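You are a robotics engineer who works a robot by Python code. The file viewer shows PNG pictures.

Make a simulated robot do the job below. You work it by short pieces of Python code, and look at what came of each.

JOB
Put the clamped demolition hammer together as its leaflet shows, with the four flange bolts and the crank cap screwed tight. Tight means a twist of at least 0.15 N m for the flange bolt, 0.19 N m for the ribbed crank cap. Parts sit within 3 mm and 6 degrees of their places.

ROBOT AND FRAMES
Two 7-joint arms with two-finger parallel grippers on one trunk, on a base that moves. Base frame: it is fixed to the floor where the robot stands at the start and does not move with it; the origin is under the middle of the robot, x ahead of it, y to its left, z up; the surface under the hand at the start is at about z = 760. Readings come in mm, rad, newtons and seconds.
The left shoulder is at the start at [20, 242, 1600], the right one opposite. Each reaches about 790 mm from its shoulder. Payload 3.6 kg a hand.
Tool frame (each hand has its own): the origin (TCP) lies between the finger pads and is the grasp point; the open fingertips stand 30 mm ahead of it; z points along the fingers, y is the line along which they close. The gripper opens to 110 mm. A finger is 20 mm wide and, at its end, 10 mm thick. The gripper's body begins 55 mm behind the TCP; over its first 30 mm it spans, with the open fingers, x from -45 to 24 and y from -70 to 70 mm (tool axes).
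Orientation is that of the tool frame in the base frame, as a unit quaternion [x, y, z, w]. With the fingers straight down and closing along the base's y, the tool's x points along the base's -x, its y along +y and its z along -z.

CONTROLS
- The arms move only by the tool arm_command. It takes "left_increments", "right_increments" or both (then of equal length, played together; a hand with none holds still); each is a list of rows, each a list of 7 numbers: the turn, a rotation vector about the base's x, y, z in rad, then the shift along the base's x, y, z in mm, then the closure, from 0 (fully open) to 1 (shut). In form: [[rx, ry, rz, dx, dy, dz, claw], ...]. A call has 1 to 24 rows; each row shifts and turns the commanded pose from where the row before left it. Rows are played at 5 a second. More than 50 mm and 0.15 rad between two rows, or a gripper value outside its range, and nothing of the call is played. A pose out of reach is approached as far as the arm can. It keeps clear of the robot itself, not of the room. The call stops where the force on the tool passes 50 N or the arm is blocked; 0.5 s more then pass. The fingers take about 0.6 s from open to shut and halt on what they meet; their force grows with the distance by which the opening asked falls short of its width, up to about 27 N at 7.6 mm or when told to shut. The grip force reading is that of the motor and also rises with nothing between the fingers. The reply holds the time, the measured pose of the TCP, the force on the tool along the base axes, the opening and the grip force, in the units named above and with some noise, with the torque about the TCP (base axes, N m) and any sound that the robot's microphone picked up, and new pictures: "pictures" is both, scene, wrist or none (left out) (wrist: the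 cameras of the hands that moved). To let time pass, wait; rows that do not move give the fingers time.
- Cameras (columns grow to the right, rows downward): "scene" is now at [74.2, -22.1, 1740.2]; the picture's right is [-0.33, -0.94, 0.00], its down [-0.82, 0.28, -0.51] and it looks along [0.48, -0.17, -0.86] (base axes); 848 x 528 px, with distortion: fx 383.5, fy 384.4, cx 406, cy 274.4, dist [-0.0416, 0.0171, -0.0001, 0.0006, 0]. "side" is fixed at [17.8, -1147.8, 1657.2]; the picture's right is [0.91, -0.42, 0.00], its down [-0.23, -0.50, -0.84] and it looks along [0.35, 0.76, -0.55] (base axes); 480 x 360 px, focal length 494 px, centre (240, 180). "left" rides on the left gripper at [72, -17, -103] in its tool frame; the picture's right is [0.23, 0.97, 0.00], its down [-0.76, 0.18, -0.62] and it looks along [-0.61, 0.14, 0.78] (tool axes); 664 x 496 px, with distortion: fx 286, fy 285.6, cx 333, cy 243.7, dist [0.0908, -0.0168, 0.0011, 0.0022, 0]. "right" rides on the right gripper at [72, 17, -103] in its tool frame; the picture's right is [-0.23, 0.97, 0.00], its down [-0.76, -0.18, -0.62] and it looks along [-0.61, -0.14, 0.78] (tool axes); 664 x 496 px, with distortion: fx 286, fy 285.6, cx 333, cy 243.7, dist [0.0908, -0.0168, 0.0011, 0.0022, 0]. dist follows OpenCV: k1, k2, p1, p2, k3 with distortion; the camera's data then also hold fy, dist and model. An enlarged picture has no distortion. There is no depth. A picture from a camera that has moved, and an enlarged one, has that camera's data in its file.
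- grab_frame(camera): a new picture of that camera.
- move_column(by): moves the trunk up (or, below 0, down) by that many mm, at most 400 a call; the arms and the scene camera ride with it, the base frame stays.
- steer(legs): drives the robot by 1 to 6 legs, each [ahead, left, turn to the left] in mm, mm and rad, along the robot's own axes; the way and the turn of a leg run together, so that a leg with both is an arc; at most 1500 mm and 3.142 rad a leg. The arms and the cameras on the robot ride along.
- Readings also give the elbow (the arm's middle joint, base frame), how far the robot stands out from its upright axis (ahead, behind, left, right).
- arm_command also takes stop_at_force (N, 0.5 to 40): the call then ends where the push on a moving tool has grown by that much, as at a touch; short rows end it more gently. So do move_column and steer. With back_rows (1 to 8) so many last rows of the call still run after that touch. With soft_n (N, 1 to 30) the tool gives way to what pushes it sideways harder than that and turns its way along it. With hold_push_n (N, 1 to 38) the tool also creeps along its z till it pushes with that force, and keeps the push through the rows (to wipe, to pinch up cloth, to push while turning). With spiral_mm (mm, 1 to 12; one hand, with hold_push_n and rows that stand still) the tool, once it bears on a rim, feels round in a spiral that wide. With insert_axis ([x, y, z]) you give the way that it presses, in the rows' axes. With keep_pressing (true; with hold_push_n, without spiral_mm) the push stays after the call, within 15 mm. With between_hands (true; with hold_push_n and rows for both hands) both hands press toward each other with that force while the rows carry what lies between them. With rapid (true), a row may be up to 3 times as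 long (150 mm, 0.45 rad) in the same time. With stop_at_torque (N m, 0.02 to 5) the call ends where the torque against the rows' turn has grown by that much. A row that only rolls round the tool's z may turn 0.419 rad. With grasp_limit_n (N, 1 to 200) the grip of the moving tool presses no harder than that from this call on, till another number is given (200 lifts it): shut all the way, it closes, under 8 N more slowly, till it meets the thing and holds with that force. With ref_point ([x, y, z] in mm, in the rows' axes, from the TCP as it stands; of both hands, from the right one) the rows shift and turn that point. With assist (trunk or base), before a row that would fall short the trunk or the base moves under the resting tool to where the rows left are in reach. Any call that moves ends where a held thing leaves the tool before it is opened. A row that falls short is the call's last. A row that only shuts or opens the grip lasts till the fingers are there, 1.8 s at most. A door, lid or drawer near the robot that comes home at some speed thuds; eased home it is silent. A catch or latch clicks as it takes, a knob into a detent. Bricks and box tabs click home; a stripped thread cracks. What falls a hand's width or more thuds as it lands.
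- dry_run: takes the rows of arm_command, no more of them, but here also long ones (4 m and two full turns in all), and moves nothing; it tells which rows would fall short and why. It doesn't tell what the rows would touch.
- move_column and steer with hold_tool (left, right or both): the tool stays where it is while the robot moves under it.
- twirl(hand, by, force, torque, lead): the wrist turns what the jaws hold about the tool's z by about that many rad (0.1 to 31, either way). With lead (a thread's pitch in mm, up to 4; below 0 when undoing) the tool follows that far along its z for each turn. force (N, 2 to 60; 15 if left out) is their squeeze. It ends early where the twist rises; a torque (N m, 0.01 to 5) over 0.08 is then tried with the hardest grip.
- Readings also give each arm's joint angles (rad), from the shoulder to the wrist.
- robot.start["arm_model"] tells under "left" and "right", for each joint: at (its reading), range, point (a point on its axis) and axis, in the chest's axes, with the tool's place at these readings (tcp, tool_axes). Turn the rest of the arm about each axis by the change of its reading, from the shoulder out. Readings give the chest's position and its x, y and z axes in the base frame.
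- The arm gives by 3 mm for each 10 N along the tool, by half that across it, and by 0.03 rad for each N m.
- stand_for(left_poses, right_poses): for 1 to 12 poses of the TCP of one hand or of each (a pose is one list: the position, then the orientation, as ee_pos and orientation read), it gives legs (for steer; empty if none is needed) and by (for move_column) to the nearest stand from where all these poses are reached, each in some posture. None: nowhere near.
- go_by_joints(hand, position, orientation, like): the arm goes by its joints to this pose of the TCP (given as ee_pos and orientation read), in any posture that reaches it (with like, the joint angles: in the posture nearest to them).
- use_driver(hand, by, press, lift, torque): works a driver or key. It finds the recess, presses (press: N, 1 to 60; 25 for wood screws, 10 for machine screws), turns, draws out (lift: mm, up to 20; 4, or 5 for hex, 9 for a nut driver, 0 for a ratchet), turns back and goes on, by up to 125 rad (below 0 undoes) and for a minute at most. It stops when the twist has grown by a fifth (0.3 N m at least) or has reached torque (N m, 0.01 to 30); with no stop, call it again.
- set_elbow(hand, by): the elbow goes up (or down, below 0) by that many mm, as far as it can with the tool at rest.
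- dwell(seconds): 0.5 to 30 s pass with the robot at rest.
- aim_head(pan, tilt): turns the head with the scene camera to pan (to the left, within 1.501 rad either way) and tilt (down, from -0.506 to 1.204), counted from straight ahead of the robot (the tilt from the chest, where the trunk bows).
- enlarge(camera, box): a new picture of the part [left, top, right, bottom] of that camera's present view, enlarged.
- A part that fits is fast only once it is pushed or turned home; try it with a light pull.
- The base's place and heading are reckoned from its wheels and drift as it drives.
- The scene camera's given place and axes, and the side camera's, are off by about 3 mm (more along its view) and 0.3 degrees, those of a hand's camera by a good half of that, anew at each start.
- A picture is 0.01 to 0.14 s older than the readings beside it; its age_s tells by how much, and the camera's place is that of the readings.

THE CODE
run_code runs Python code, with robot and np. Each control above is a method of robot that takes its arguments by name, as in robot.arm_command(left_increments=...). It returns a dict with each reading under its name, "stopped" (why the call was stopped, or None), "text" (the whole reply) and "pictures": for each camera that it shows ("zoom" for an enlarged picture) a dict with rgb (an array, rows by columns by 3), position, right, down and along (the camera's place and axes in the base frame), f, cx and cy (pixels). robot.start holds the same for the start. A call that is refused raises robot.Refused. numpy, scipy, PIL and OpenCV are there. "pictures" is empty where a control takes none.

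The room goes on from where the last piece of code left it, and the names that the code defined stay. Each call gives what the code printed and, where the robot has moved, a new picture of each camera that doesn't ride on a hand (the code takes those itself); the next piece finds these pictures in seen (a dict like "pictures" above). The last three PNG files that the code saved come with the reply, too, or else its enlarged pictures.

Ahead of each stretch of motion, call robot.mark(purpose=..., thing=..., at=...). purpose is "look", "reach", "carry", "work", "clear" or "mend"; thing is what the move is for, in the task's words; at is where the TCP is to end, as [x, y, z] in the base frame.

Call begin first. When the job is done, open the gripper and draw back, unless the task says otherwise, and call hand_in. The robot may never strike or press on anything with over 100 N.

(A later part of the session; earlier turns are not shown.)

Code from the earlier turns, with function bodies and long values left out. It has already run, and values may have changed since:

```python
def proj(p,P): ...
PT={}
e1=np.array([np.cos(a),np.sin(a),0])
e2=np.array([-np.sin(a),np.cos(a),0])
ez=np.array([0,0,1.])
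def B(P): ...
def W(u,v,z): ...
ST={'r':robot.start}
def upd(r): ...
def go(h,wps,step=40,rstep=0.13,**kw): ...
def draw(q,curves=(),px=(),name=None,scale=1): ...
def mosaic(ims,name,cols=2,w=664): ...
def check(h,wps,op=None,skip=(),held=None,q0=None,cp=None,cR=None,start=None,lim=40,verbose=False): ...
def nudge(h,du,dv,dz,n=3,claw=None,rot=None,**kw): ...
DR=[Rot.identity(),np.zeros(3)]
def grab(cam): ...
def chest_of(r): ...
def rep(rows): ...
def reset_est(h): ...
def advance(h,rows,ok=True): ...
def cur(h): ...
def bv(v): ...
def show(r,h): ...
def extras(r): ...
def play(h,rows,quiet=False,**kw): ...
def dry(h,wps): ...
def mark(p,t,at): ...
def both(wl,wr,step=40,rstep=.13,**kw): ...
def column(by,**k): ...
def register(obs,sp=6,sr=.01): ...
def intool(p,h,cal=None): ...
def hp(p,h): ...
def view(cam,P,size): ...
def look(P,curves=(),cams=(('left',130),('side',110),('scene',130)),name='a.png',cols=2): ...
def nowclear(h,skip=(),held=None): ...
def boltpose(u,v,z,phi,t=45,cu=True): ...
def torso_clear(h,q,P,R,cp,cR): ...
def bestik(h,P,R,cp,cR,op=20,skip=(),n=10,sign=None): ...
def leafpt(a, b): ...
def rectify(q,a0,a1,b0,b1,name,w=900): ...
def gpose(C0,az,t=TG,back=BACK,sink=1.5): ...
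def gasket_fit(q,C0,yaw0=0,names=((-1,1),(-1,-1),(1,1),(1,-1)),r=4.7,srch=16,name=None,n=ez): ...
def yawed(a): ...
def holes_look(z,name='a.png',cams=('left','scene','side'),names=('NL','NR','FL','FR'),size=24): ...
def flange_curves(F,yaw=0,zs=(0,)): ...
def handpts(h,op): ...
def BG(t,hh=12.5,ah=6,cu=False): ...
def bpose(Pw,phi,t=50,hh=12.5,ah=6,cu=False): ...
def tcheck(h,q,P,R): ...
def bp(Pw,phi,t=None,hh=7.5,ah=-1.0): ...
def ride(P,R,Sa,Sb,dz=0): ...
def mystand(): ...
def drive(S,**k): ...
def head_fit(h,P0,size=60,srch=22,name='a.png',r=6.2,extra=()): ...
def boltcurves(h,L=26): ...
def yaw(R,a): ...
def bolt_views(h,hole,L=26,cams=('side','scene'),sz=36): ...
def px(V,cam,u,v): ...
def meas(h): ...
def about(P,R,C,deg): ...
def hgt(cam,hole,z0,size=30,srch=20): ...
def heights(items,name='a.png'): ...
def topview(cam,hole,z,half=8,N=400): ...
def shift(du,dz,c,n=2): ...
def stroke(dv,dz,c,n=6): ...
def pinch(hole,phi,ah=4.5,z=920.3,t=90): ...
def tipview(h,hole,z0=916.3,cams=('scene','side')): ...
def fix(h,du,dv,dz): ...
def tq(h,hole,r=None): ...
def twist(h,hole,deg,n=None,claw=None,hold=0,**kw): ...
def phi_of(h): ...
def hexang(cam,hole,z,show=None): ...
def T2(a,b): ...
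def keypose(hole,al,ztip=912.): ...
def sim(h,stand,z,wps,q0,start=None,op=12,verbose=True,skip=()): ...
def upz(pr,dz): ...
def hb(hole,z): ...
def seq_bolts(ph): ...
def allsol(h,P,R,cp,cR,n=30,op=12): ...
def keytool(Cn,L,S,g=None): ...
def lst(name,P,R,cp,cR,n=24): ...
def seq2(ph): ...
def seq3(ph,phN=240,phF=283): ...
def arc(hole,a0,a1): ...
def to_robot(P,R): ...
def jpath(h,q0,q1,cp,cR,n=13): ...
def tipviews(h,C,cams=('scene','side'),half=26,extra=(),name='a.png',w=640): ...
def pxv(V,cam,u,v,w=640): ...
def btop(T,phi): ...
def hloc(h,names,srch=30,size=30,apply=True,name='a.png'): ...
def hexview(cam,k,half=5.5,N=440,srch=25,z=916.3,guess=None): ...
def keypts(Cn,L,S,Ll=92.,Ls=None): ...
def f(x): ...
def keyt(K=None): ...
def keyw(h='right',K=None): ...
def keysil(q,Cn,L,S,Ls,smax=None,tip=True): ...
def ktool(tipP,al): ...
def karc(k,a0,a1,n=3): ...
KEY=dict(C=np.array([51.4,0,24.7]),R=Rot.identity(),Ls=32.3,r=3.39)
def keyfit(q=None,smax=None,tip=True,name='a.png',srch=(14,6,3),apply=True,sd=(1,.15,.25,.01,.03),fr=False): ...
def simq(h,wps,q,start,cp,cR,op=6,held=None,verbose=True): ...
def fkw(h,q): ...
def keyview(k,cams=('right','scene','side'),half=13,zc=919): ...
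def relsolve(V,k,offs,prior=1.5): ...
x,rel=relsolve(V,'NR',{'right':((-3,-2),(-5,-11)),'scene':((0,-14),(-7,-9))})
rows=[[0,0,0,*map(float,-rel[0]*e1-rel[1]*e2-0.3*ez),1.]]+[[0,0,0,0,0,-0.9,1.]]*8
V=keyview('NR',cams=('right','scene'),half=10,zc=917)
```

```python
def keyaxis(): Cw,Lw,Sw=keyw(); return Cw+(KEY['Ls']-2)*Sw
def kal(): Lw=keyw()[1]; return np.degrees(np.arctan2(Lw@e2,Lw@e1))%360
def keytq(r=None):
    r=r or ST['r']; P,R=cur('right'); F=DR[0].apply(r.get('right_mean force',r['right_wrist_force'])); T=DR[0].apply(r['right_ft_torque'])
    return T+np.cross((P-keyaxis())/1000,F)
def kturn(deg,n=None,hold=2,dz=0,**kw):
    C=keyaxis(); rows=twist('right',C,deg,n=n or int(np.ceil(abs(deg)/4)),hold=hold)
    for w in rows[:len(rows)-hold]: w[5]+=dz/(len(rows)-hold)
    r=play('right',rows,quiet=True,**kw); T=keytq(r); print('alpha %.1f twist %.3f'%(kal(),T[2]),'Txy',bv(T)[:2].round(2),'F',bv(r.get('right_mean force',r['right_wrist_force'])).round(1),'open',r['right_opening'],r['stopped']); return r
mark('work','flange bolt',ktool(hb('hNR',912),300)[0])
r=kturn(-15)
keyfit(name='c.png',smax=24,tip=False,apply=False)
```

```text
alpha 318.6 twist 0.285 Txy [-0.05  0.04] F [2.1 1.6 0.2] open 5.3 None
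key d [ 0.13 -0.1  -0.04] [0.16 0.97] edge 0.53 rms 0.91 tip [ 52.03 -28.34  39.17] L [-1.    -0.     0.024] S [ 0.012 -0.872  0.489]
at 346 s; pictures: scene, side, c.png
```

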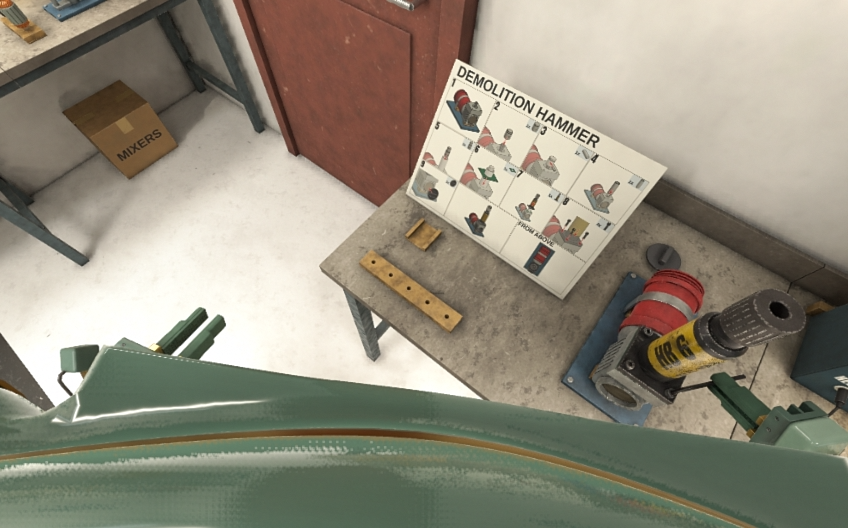

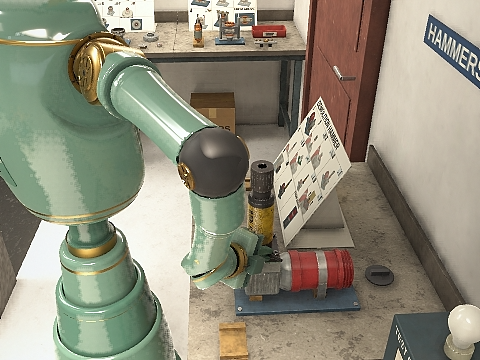

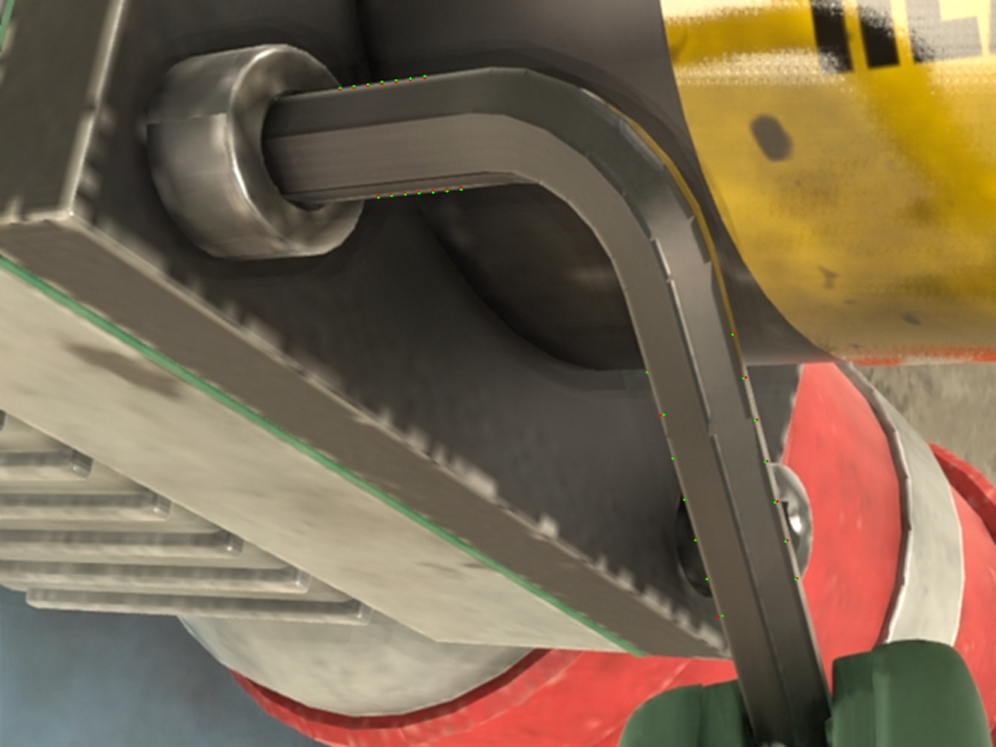

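```python
def kread(n=2):
    v=[]
    for i in range(n): r=upd(robot.dwell(seconds=0.5)); v.append(keytq(r)[2])
    print('twist',np.round(v,3),'mean',round(np.mean(v),3)); return v
kread(2)
V=keyview('NR',cams=('right','scene'),half=10,zc=917)
```

```text
twist [0.205 0.215] mean 0.21
tip [-33.  -33.7 911.6] alpha 318.6 S [ 0.003 -0.002 -1.   ]
at 347 s; pictures: scene, side, a.png
```

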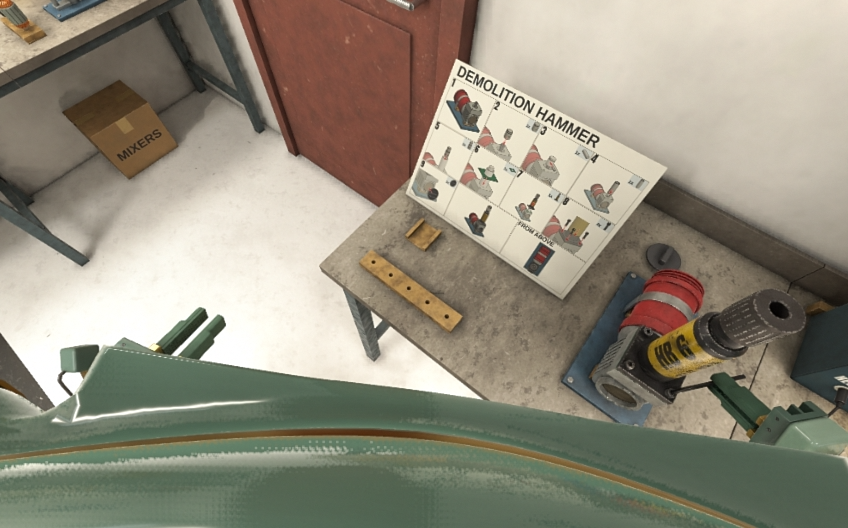

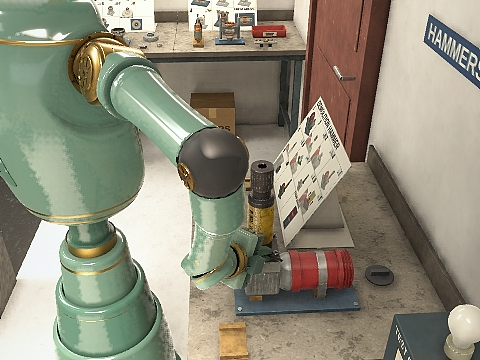

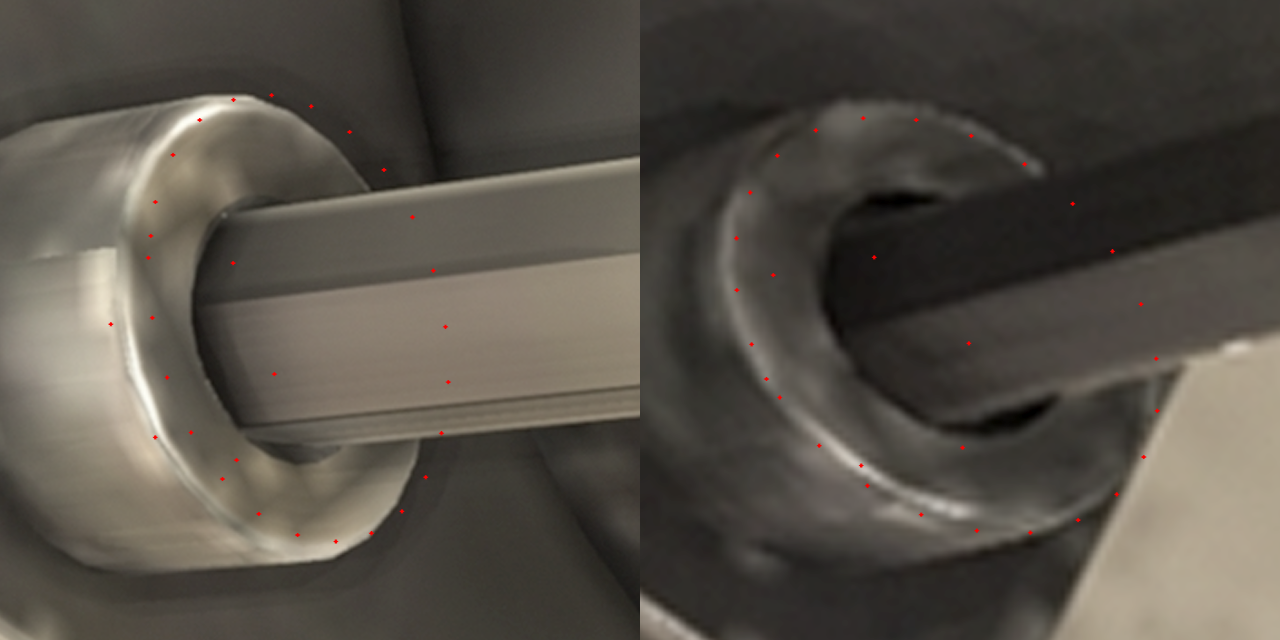

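```python
r=kturn(-2,n=1); kread(1)
mark('clear','hex key',cur('right')[0]+11*ez)
rows=twist('right',keyaxis(),4,n=1)+[[0,0,0,0,0,2.5,1.]]*4
r=play('right',rows,stop_at_force=5)
keyfit(name='c.png',apply=True,sd=(1,.15,.6,.015,.03))
V=keyview('NR',cams=('right','scene'),half=13)
mosaic([hexview('right','NR',guess=324),hexview('scene','NR',guess=324),hexview('right','FR',guess=320.5)],'b.png',3,w=600)
```

```text
alpha 316.7 twist 0.271 Txy [-0.11  0.09] F [ 3.2  2.2 -0.8] open 5.3 None
twist [0.261] mean 0.261
right t 349.5 B [ -6.9 -82.5 966.3] z [ 0.56   0.668 -0.49 ] x [-0.769  0.639 -0.008] Fb [ 0.8  0.4 -0.5] Tb [0.01 0.02 0.03] open 5.3 grip 26.9 q [-0.28  1.64 -1.1   2.05  1.31  1.01  0.81] el [ -94. -302. 1332.] 
key d [ 0.28 -0.06  0.02] [-0.51 -0.05] edge 0.6 rms 0.85 tip [ 51.9  -28.11  40.48] L [-1.     0.     0.006] S [ 0.003 -0.867  0.499]
tip [-32.8 -33.  921.6] alpha 320.6 S [ 0.01   0.005 -1.   ]
at 350 s; pictures: scene, side, c.png, a.png, b.png
```

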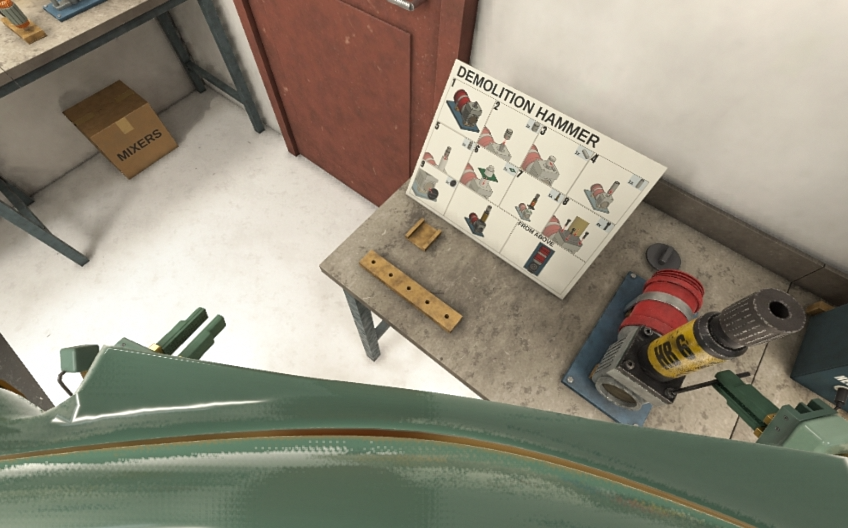

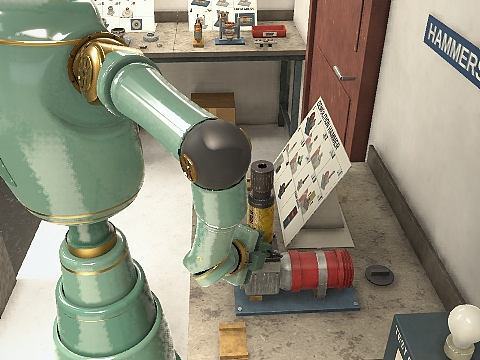

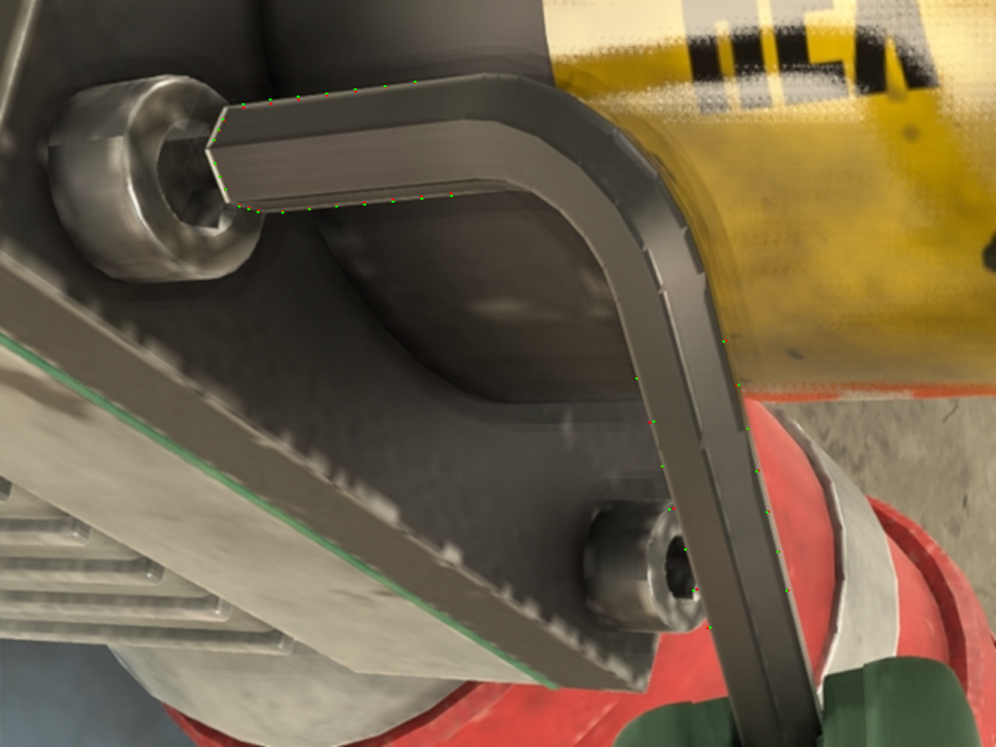

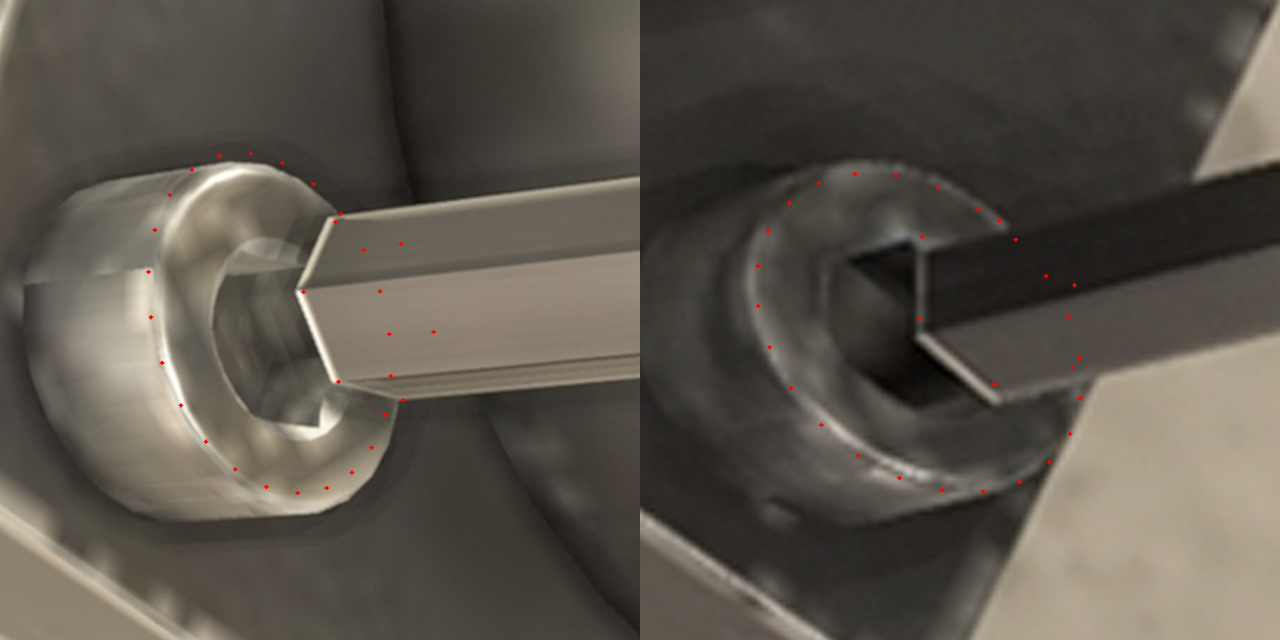

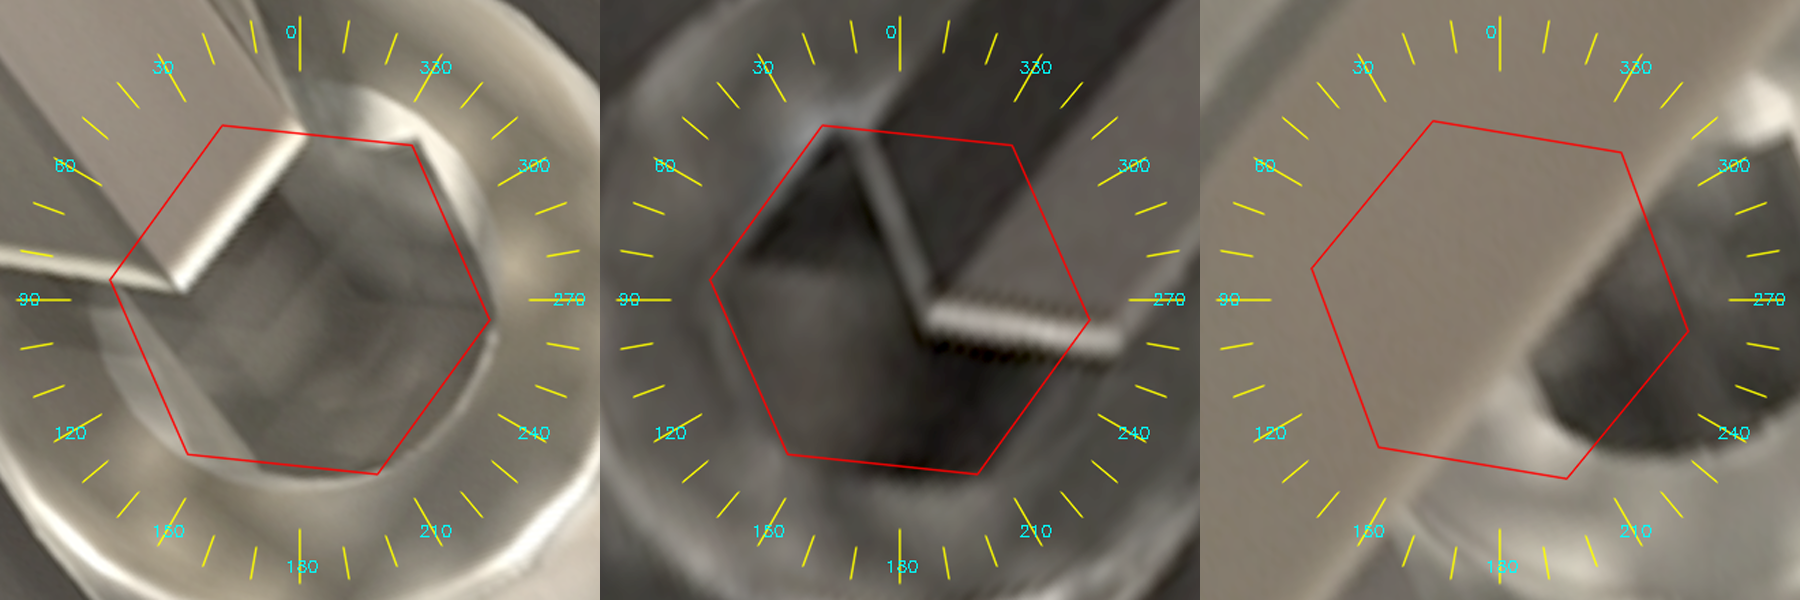

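```python
x,rel=relsolve(V,'NR',{'right':((-3,-1),(7,15)),'scene':((1,15),(-5,-9))}); fix('right',*x)
wps=[(*ktool(W(-12,-46,924),320.5),1.),(*ktool(W(14,-46,924),320.5),1.),(*ktool(hb('hFR',922.5),320.5),1.,2)]
C_,L_,S_=keyt(); heldk=np.array([C_,C_+KEY['Ls']*S_,C_+92*L_])
check('right',wps+[(*ktool(hb('hFR',912),300),1.)],op=6,held=heldk); t=dry('right',wps+[(*ktool(hb('hFR',912),320),1.),(*ktool(hb('hFR',912),300),1.)])
if 'every' in t:
    mark('carry','hex key',ktool(hb('hFR',912),320.5)[0])
    r=go('right',wps,step=18)
    V=keyview('FR',cams=('right','scene','side'),half=13)
    g=hp(grab('right'),'right'); draw(g,[PT[n] for n in('tNR','tNL','tFL','tFR','boltL','boltR')],name='b.png',scale=1.5)
```

```text
correction [-1.24 -0.2   0.79] res [ 0.2  0.2 -0.2  0.1] sd [0.13 0.08 0.17] tip-head [-1.04 -0.    6.09]
BIAS [-1.804 -1.137  0.256]
ik err 0.001 q [-0.23  1.55 -1.03  2.08  1.75  1.08  0.59]
   ('held', 'barrel') (4.3, [40.0, -88.0, 957.0])
   ('held', 'house') (19.0, [40.0, -88.0, 957.0])
   ('fing', 'barrel') (34.7, [8.0, -92.0, 968.0])
   ('held', 'motor') (35.7, [40.0, -88.0, 957.0])
4 every row is in reach
right t 351.0 B [ 59.4 -82.6 967.1] z [ 0.556  0.664 -0.499] x [-0.768  0.641 -0.003] Fb [ 0.1  0.5 -0.6] Tb [-0.02 -0.04  0.03] open 5.3 grip 27.2 q [-0.21  1.63 -0.98  1.91  1.31  0.78  1.08] el [ -94. -299. 1331.] 
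tip [ 33.1 -33.3 922.3] alpha 320.5 S [-0. -0. -1.]
at 351 s; pictures: scene, side, a.png, b.png
```

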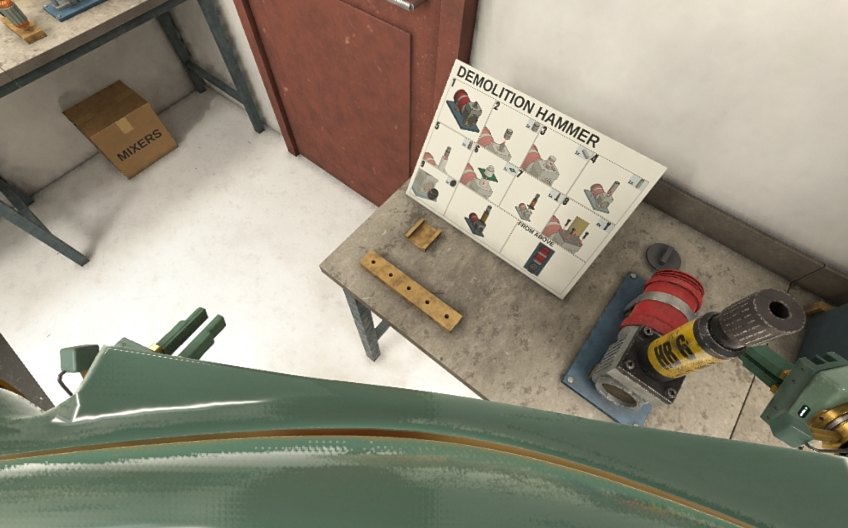

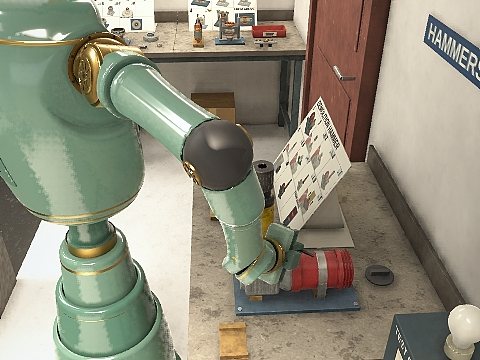

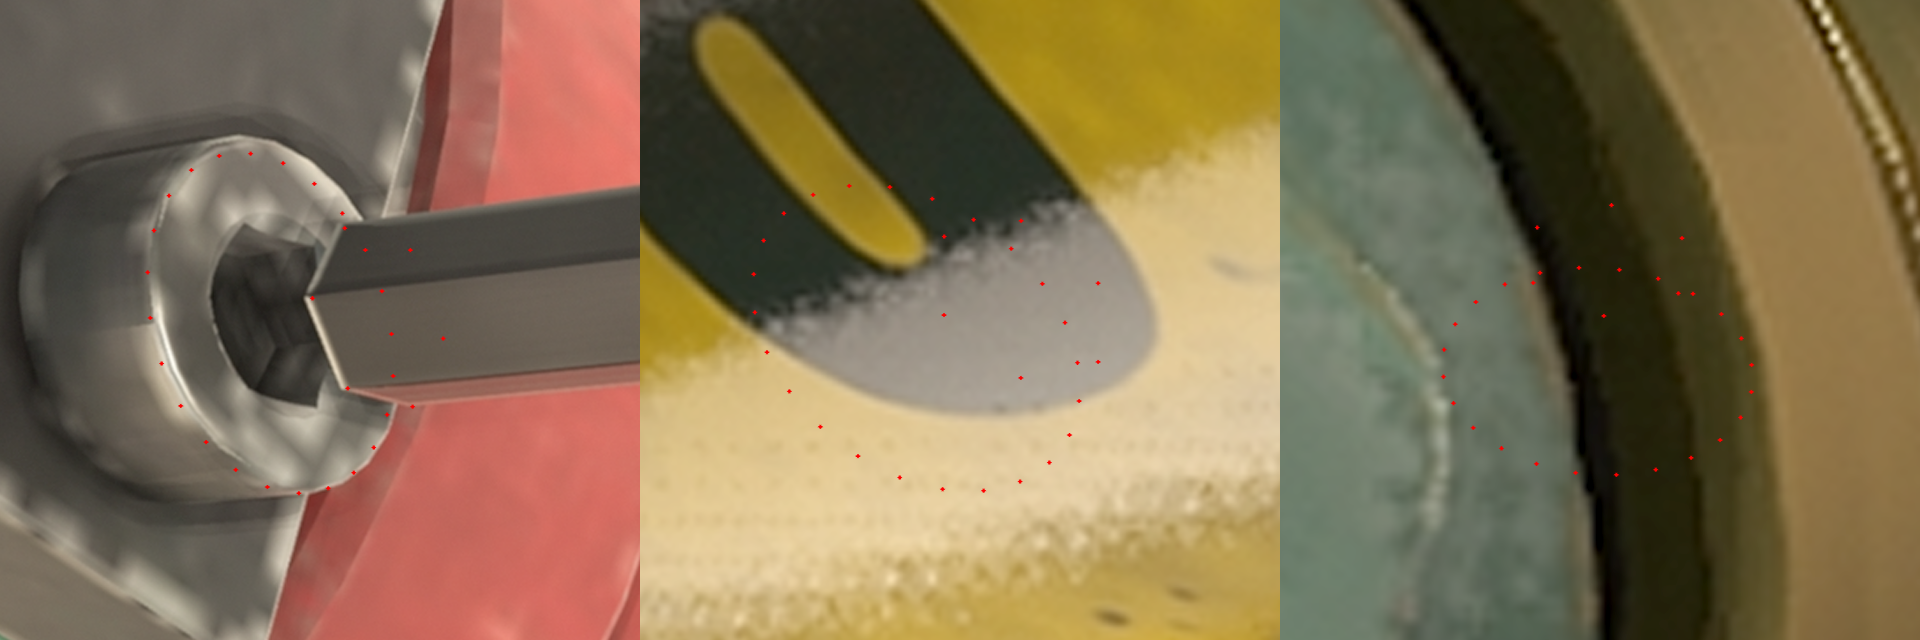

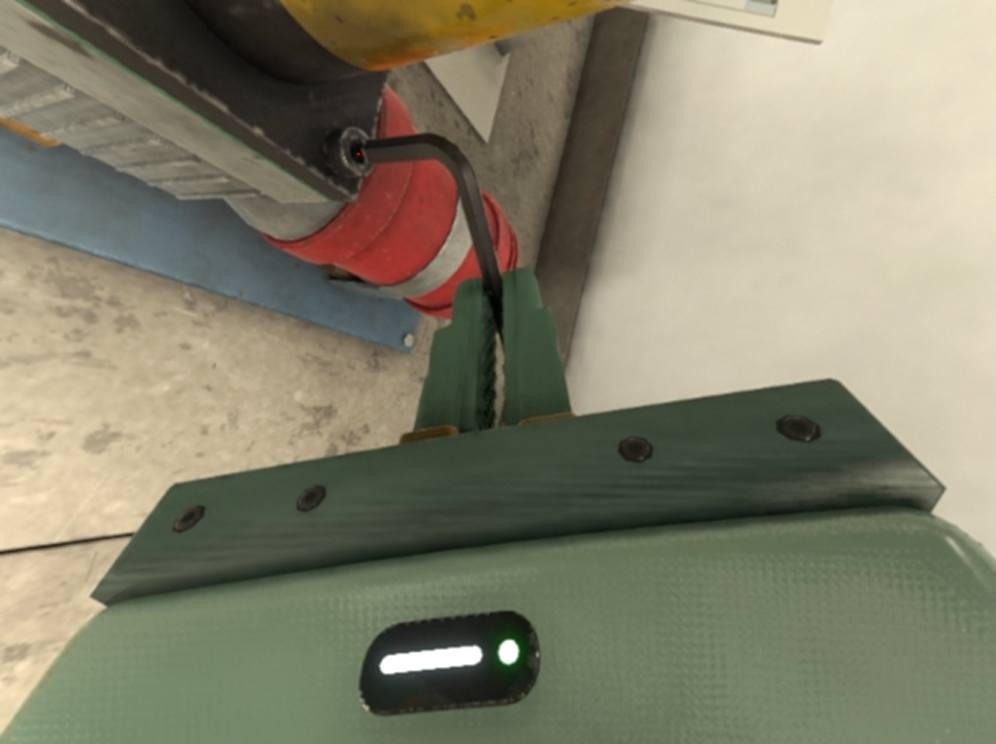

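```python
x,rel=relsolve(V,'FR',{'right':((-3,-1),(3,-9))},prior=.6); fix('right',*x)
r=nudge('right',-rel[0],-rel[1],1.4-rel[2],3)
V=keyview('FR',cams=('right',),half=10,zc=917)
mosaic([hexview('right','FR',guess=320.5)],'b.png',1,w=600)
```

```text
correction [-0.01 -0.32 -0.2 ] res [ 0.1 -0.1] sd [0.34 0.27 0.44] tip-head [ 0.09 -0.52  5.8 ]
BIAS [-2.146 -0.906  0.538]
right t 352.0 B [ 59.5 -82.2 962.4] z [ 0.556  0.664 -0.5  ] x [-0.768  0.641 -0.003] Fb [0.3 0.1 0.2] Tb [-0.02  0.    0.01] open 5.3 grip 27.2 q [-0.21  1.61 -0.98  1.9   1.31  0.77  1.08] el [ -94. -299. 1326.] 
tip [ 33.2 -32.9 917.7] alpha 320.4 S [-0.001 -0.    -1.   ]
at 352 s; pictures: scene, side, a.png, b.png
```

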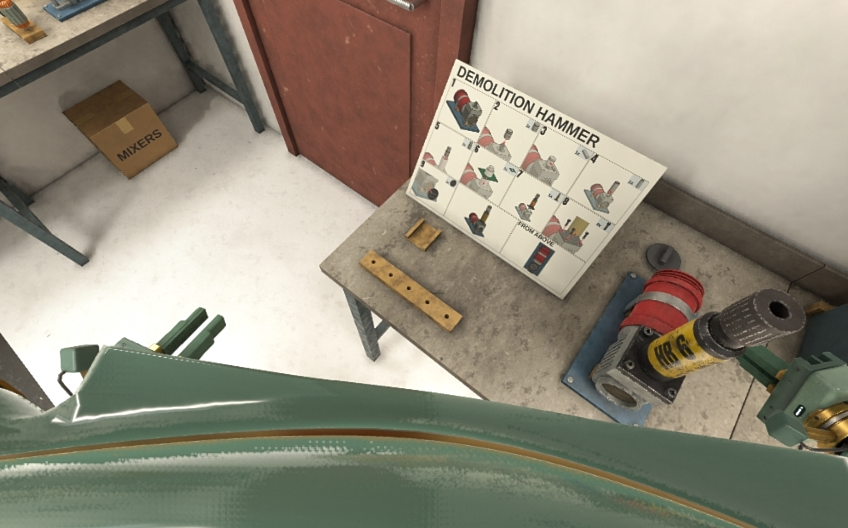

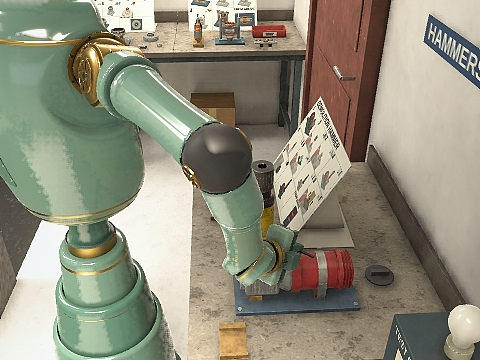

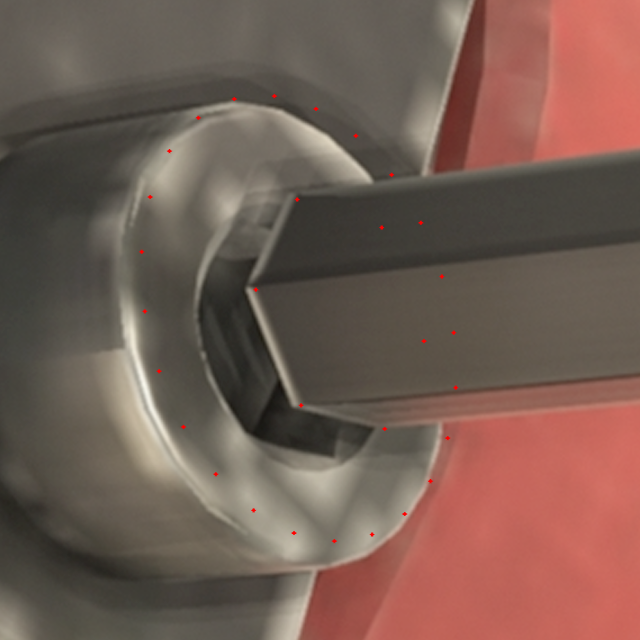

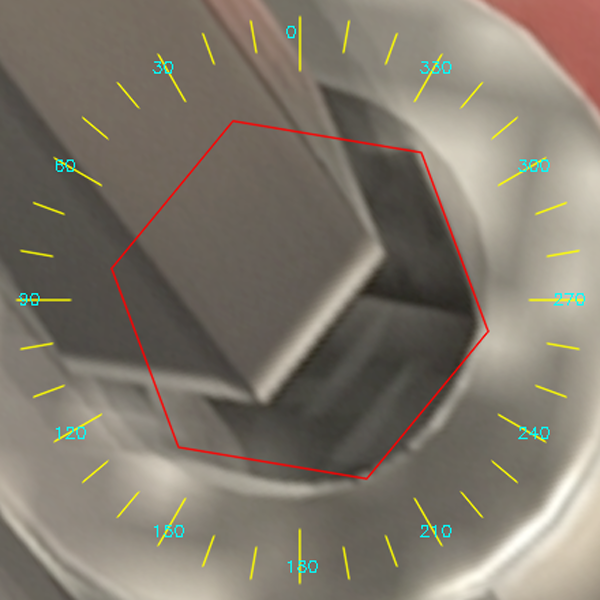

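```python
x,rel=relsolve(V,'FR',{'right':((-4,-1),(-16,17))},prior=.6); fix('right',*x)
r=nudge('right',-rel[0],-rel[1],-0.5,1)
V=keyview('FR',cams=('right',),half=10,zc=917)
```

```text
correction [-0.    0.56  0.32] res [-0.1  0.1] sd [0.34 0.26 0.44] tip-head [0.2  0.76 1.72]
BIAS [-2.889 -1.095  1.189]
right t 352.7 B [ 59.1 -82.5 962.2] z [ 0.556  0.664 -0.5  ] x [-0.768  0.641 -0.002] Fb [ 0.4 -0.1 -0.3] Tb [-0.01  0.02 -0.04] open 5.3 grip 26.8 q [-0.21  1.61 -0.98  1.9   1.3   0.77  1.08] el [ -94. -299. 1326.] 
tip [ 32.8 -33.1 917.5] alpha 320.4 S [-0.001 -0.    -1.   ]
at 353 s; pictures: scene, side, a.png
```

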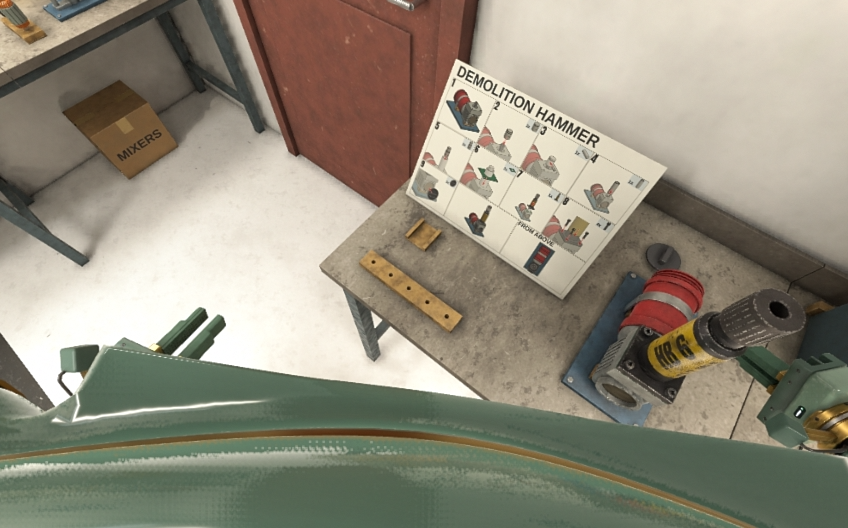

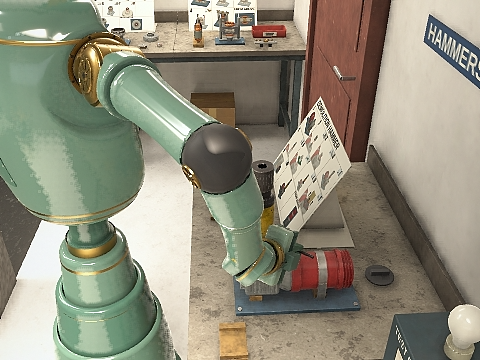

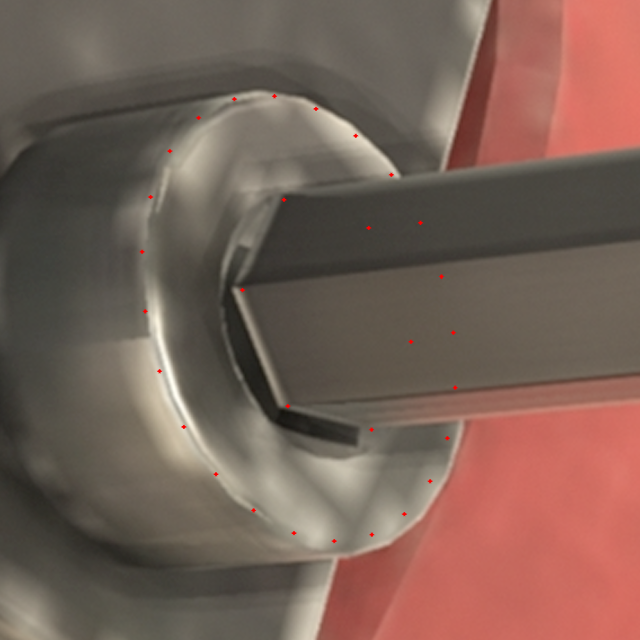

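```python
x,rel=relsolve(V,'FR',{'right':((-4,-1),(7,5))},prior=.6); fix('right',*x)
rows=[[0,0,0,*map(float,-.7*rel[0]*e1-.7*rel[1]*e2-0.3*ez),1.]]+[[0,0,0,0,0,-0.9,1.]]*7
r=play('right',rows,stop_at_force=2.5)
V=keyview('FR',cams=('right',),half=10,zc=917)
```

```text
correction [-0.28  0.03 -0.2 ] res [0.1 0. ] sd [0.34 0.26 0.44] tip-head [-0.48  0.03  1.  ]
BIAS [-2.601 -0.837  0.944]
right t 354.0 B [ 59.2 -81.9 962. ] z [ 0.555  0.666 -0.499] x [-0.768  0.64   0.001] Fb [ 0.3 -0.2  1.3] Tb [ 0.08 -0.01 -0.03] open 5.3 grip 26.7 q [-0.21  1.6  -0.98  1.89  1.3   0.77  1.09] el [ -92. -303. 1321.] STOP stopped in row 4 (right hand): the force on the tool changed by as much as was asked; the commanded pose now lies on the row's line, as far along as the tool got
tip [ 32.7 -32.5 917.5] alpha 320.5 S [-0.003  0.002 -1.   ]
at 354 s; pictures: scene, side, a.png
```

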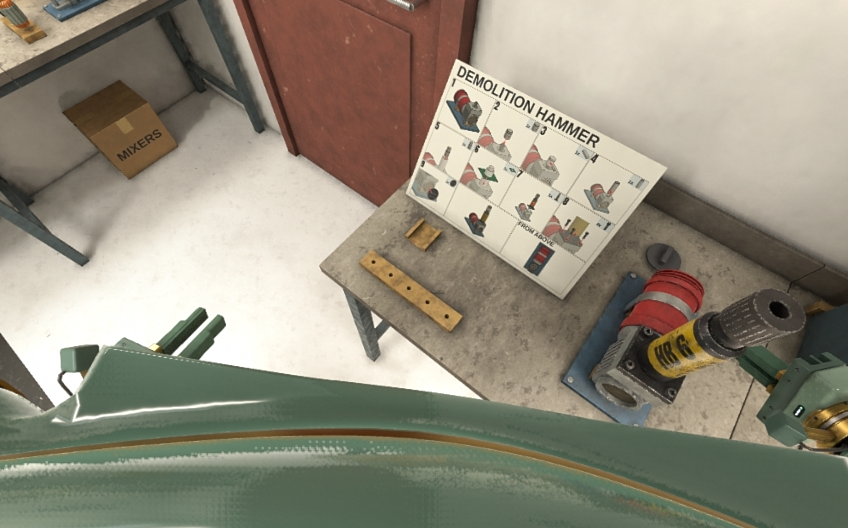

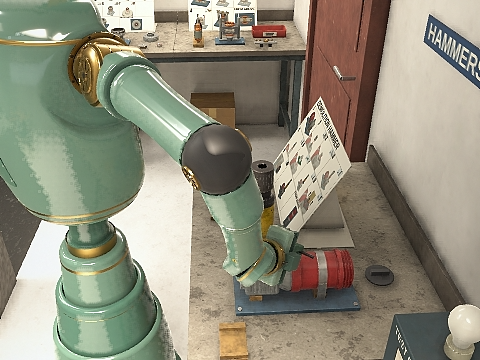

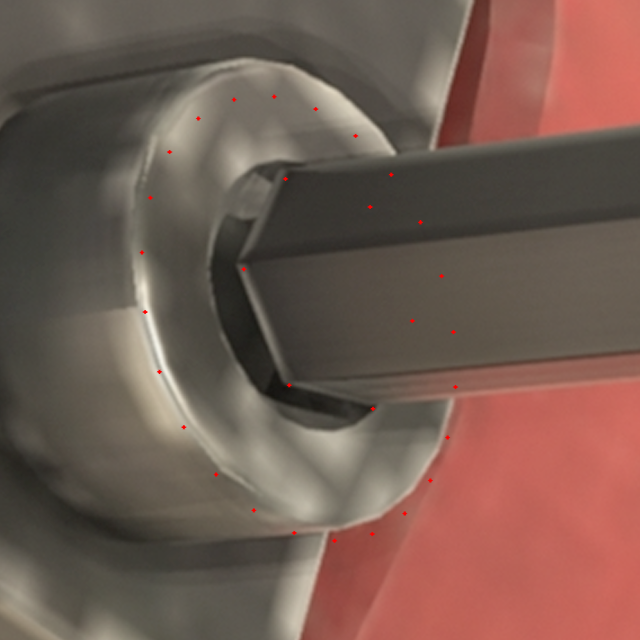

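```python
def relcontact(V,k,ot,oh,cam='right',z=-0.1):
    Cw,Lw,Sw=keyw(); Tp=Cw+KEY['Ls']*Sw; q,M=V[cam]; J=np.stack([(proj(q,Tp+d)-proj(q,Tp))*M[0,0] for d in(e1,e2,ez)],1); r0=B(Tp)-B(PT['t'+k])
    dz=z-r0[2]; xy=np.linalg.solve(J[:,:2],np.array(ot)-np.array(oh)-J[:,2]*dz); x=np.r_[xy,dz]; print('correction',x.round(2),'tip-head',(r0+x).round(2)); return x,r0+x
x,rel=relcontact(V,'FR',(-3,-4),(-5,-25)); fix('right',*x)
r=nudge('right',-rel[0],-rel[1],0.7,1)
V=keyview('FR',cams=('right',),half=10,zc=917)
```

```text
correction [ 1.25  0.23 -1.3 ] tip-head [ 0.95  0.83 -0.1 ]
BIAS [-1.349 -0.608 -0.356]
right t 354.6 B [ 59.5 -82.6 961.4] z [ 0.555  0.665 -0.499] x [-0.768  0.641 -0.   ] Fb [ 0.6  0.4 -0.7] Tb [-0.02 -0.02  0.02] open 5.3 grip 26.8 q [-0.21  1.61 -0.98  1.9   1.3   0.78  1.08] el [ -94. -300. 1329.] 
tip [ 33.1 -33.2 916.8] alpha 320.5 S [-0.002  0.002 -1.   ]
at 355 s; pictures: scene, side, a.png
```

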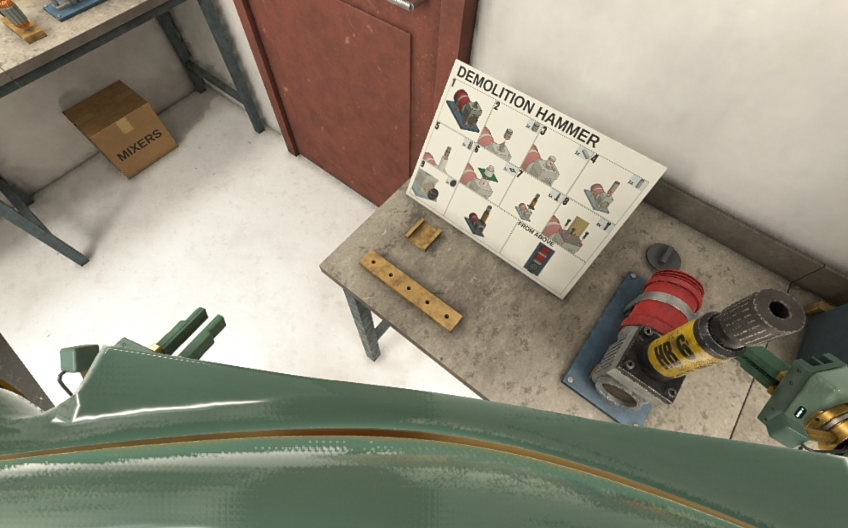

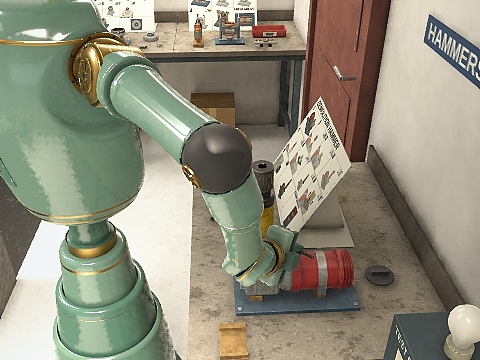

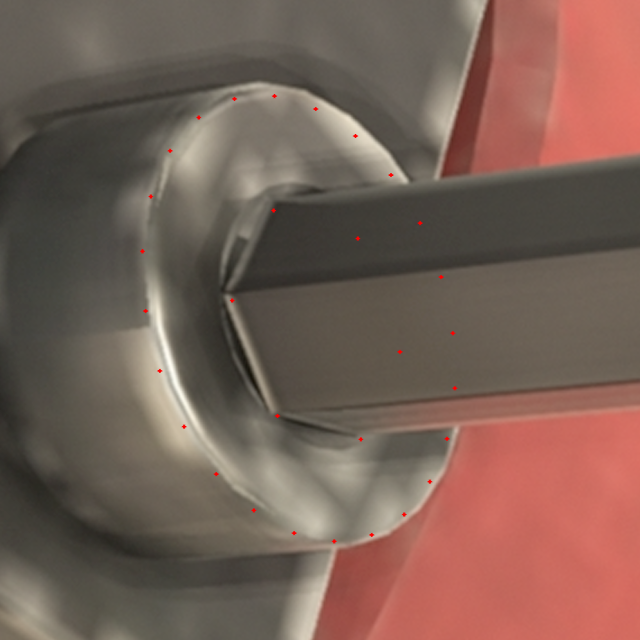

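```python
Nw=np.cross(*keyw()[1:][::-1])
rows=[[0,0,0,*map(float,-0.15*Nw-0.6*ez),1.]]+[[0,0,0,0,0,-0.9,1.]]*7
r=play('right',rows,stop_at_force=2.5)
V=keyview('FR',cams=('right',),half=10,zc=917)
```

```text
right t 356.0 B [ 59.2 -82.5 960.1] z [ 0.556  0.665 -0.498] x [-0.767  0.642  0.001] Fb [0.3 0.4 0.7] Tb [ 0.05  0.06 -0.02] open 5.3 grip 26.7 q [-0.21  1.61 -0.98  1.89  1.3   0.78  1.09] el [ -94. -302. 1325.] STOP stopped in row 4 (right hand): the force on the tool changed by as much as was asked; the commanded pose now lies on the row's line, as far along as the tool got
tip [ 32.9 -33.  915.6] alpha 320.4 S [-0.002  0.003 -1.   ]
at 356 s; pictures: scene, side, a.png
```

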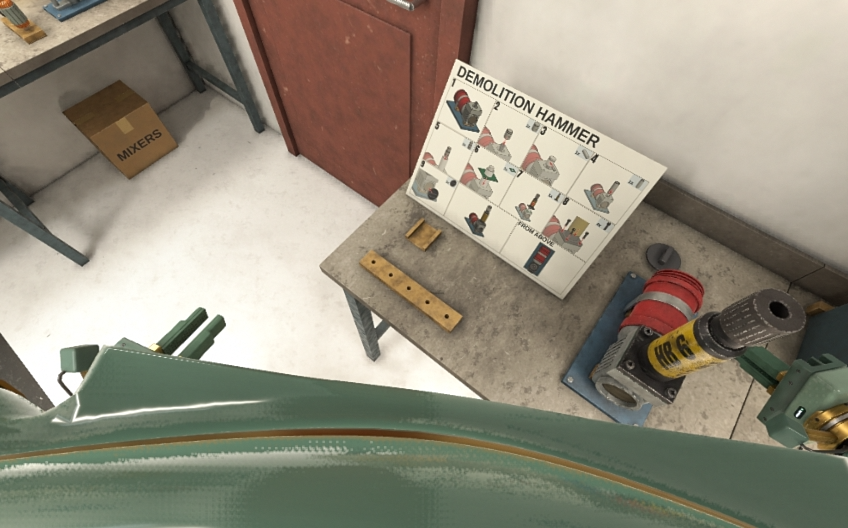

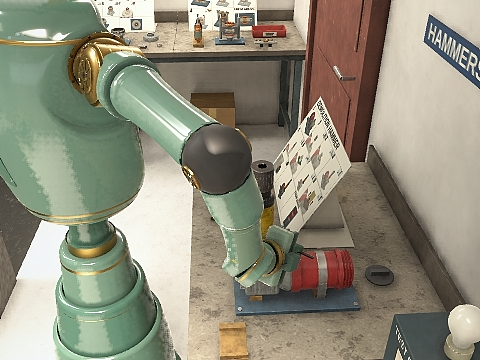

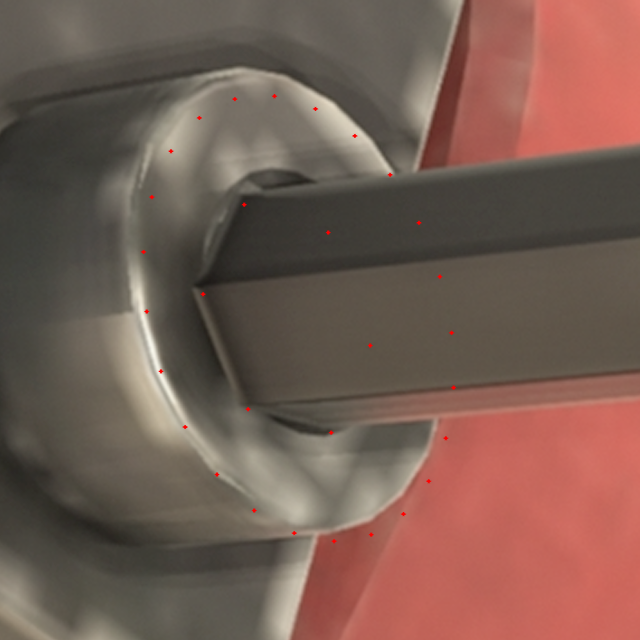

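```python
x,rel=relcontact(V,'FR',(-7,-7),(-13,-19),z=0); fix('right',*x)
d=-(rel[0]*e1+rel[1]*e2); print(d@Nw)
rows=[[0,0,0,*map(float,d*0.4-0.2*ez),1.]]*3+[[0,0,0,0,0,-0.9,1.]]*6
r=play('right',rows,stop_at_force=3)
V=keyview('FR',cams=('right',),half=10,zc=917)
```

```text
correction [-0.21 -0.61  0.7 ] tip-head [-0.31 -0.51  0.  ]
BIAS [-1.555 -1.213  0.344]
-0.5840763641831371
right t 357.7 B [ 59.8 -83.1 960. ] z [ 0.556  0.665 -0.498] x [-0.767  0.642  0.   ] Fb [0.3 1.  1.6] Tb [ 0.1   0.06 -0.02] open 5.3 grip 26.9 q [-0.21  1.6  -0.98  1.89  1.3   0.77  1.08] el [ -95. -301. 1325.] STOP stopped in row 6 (right hand): the force on the tool changed by as much as was asked; the commanded pose now lies on the row's line, as far along as the tool got
tip [ 33.5 -33.6 915.5] alpha 320.4 S [-0.002  0.003 -1.   ]
at 358 s; pictures: scene, side, a.png
```

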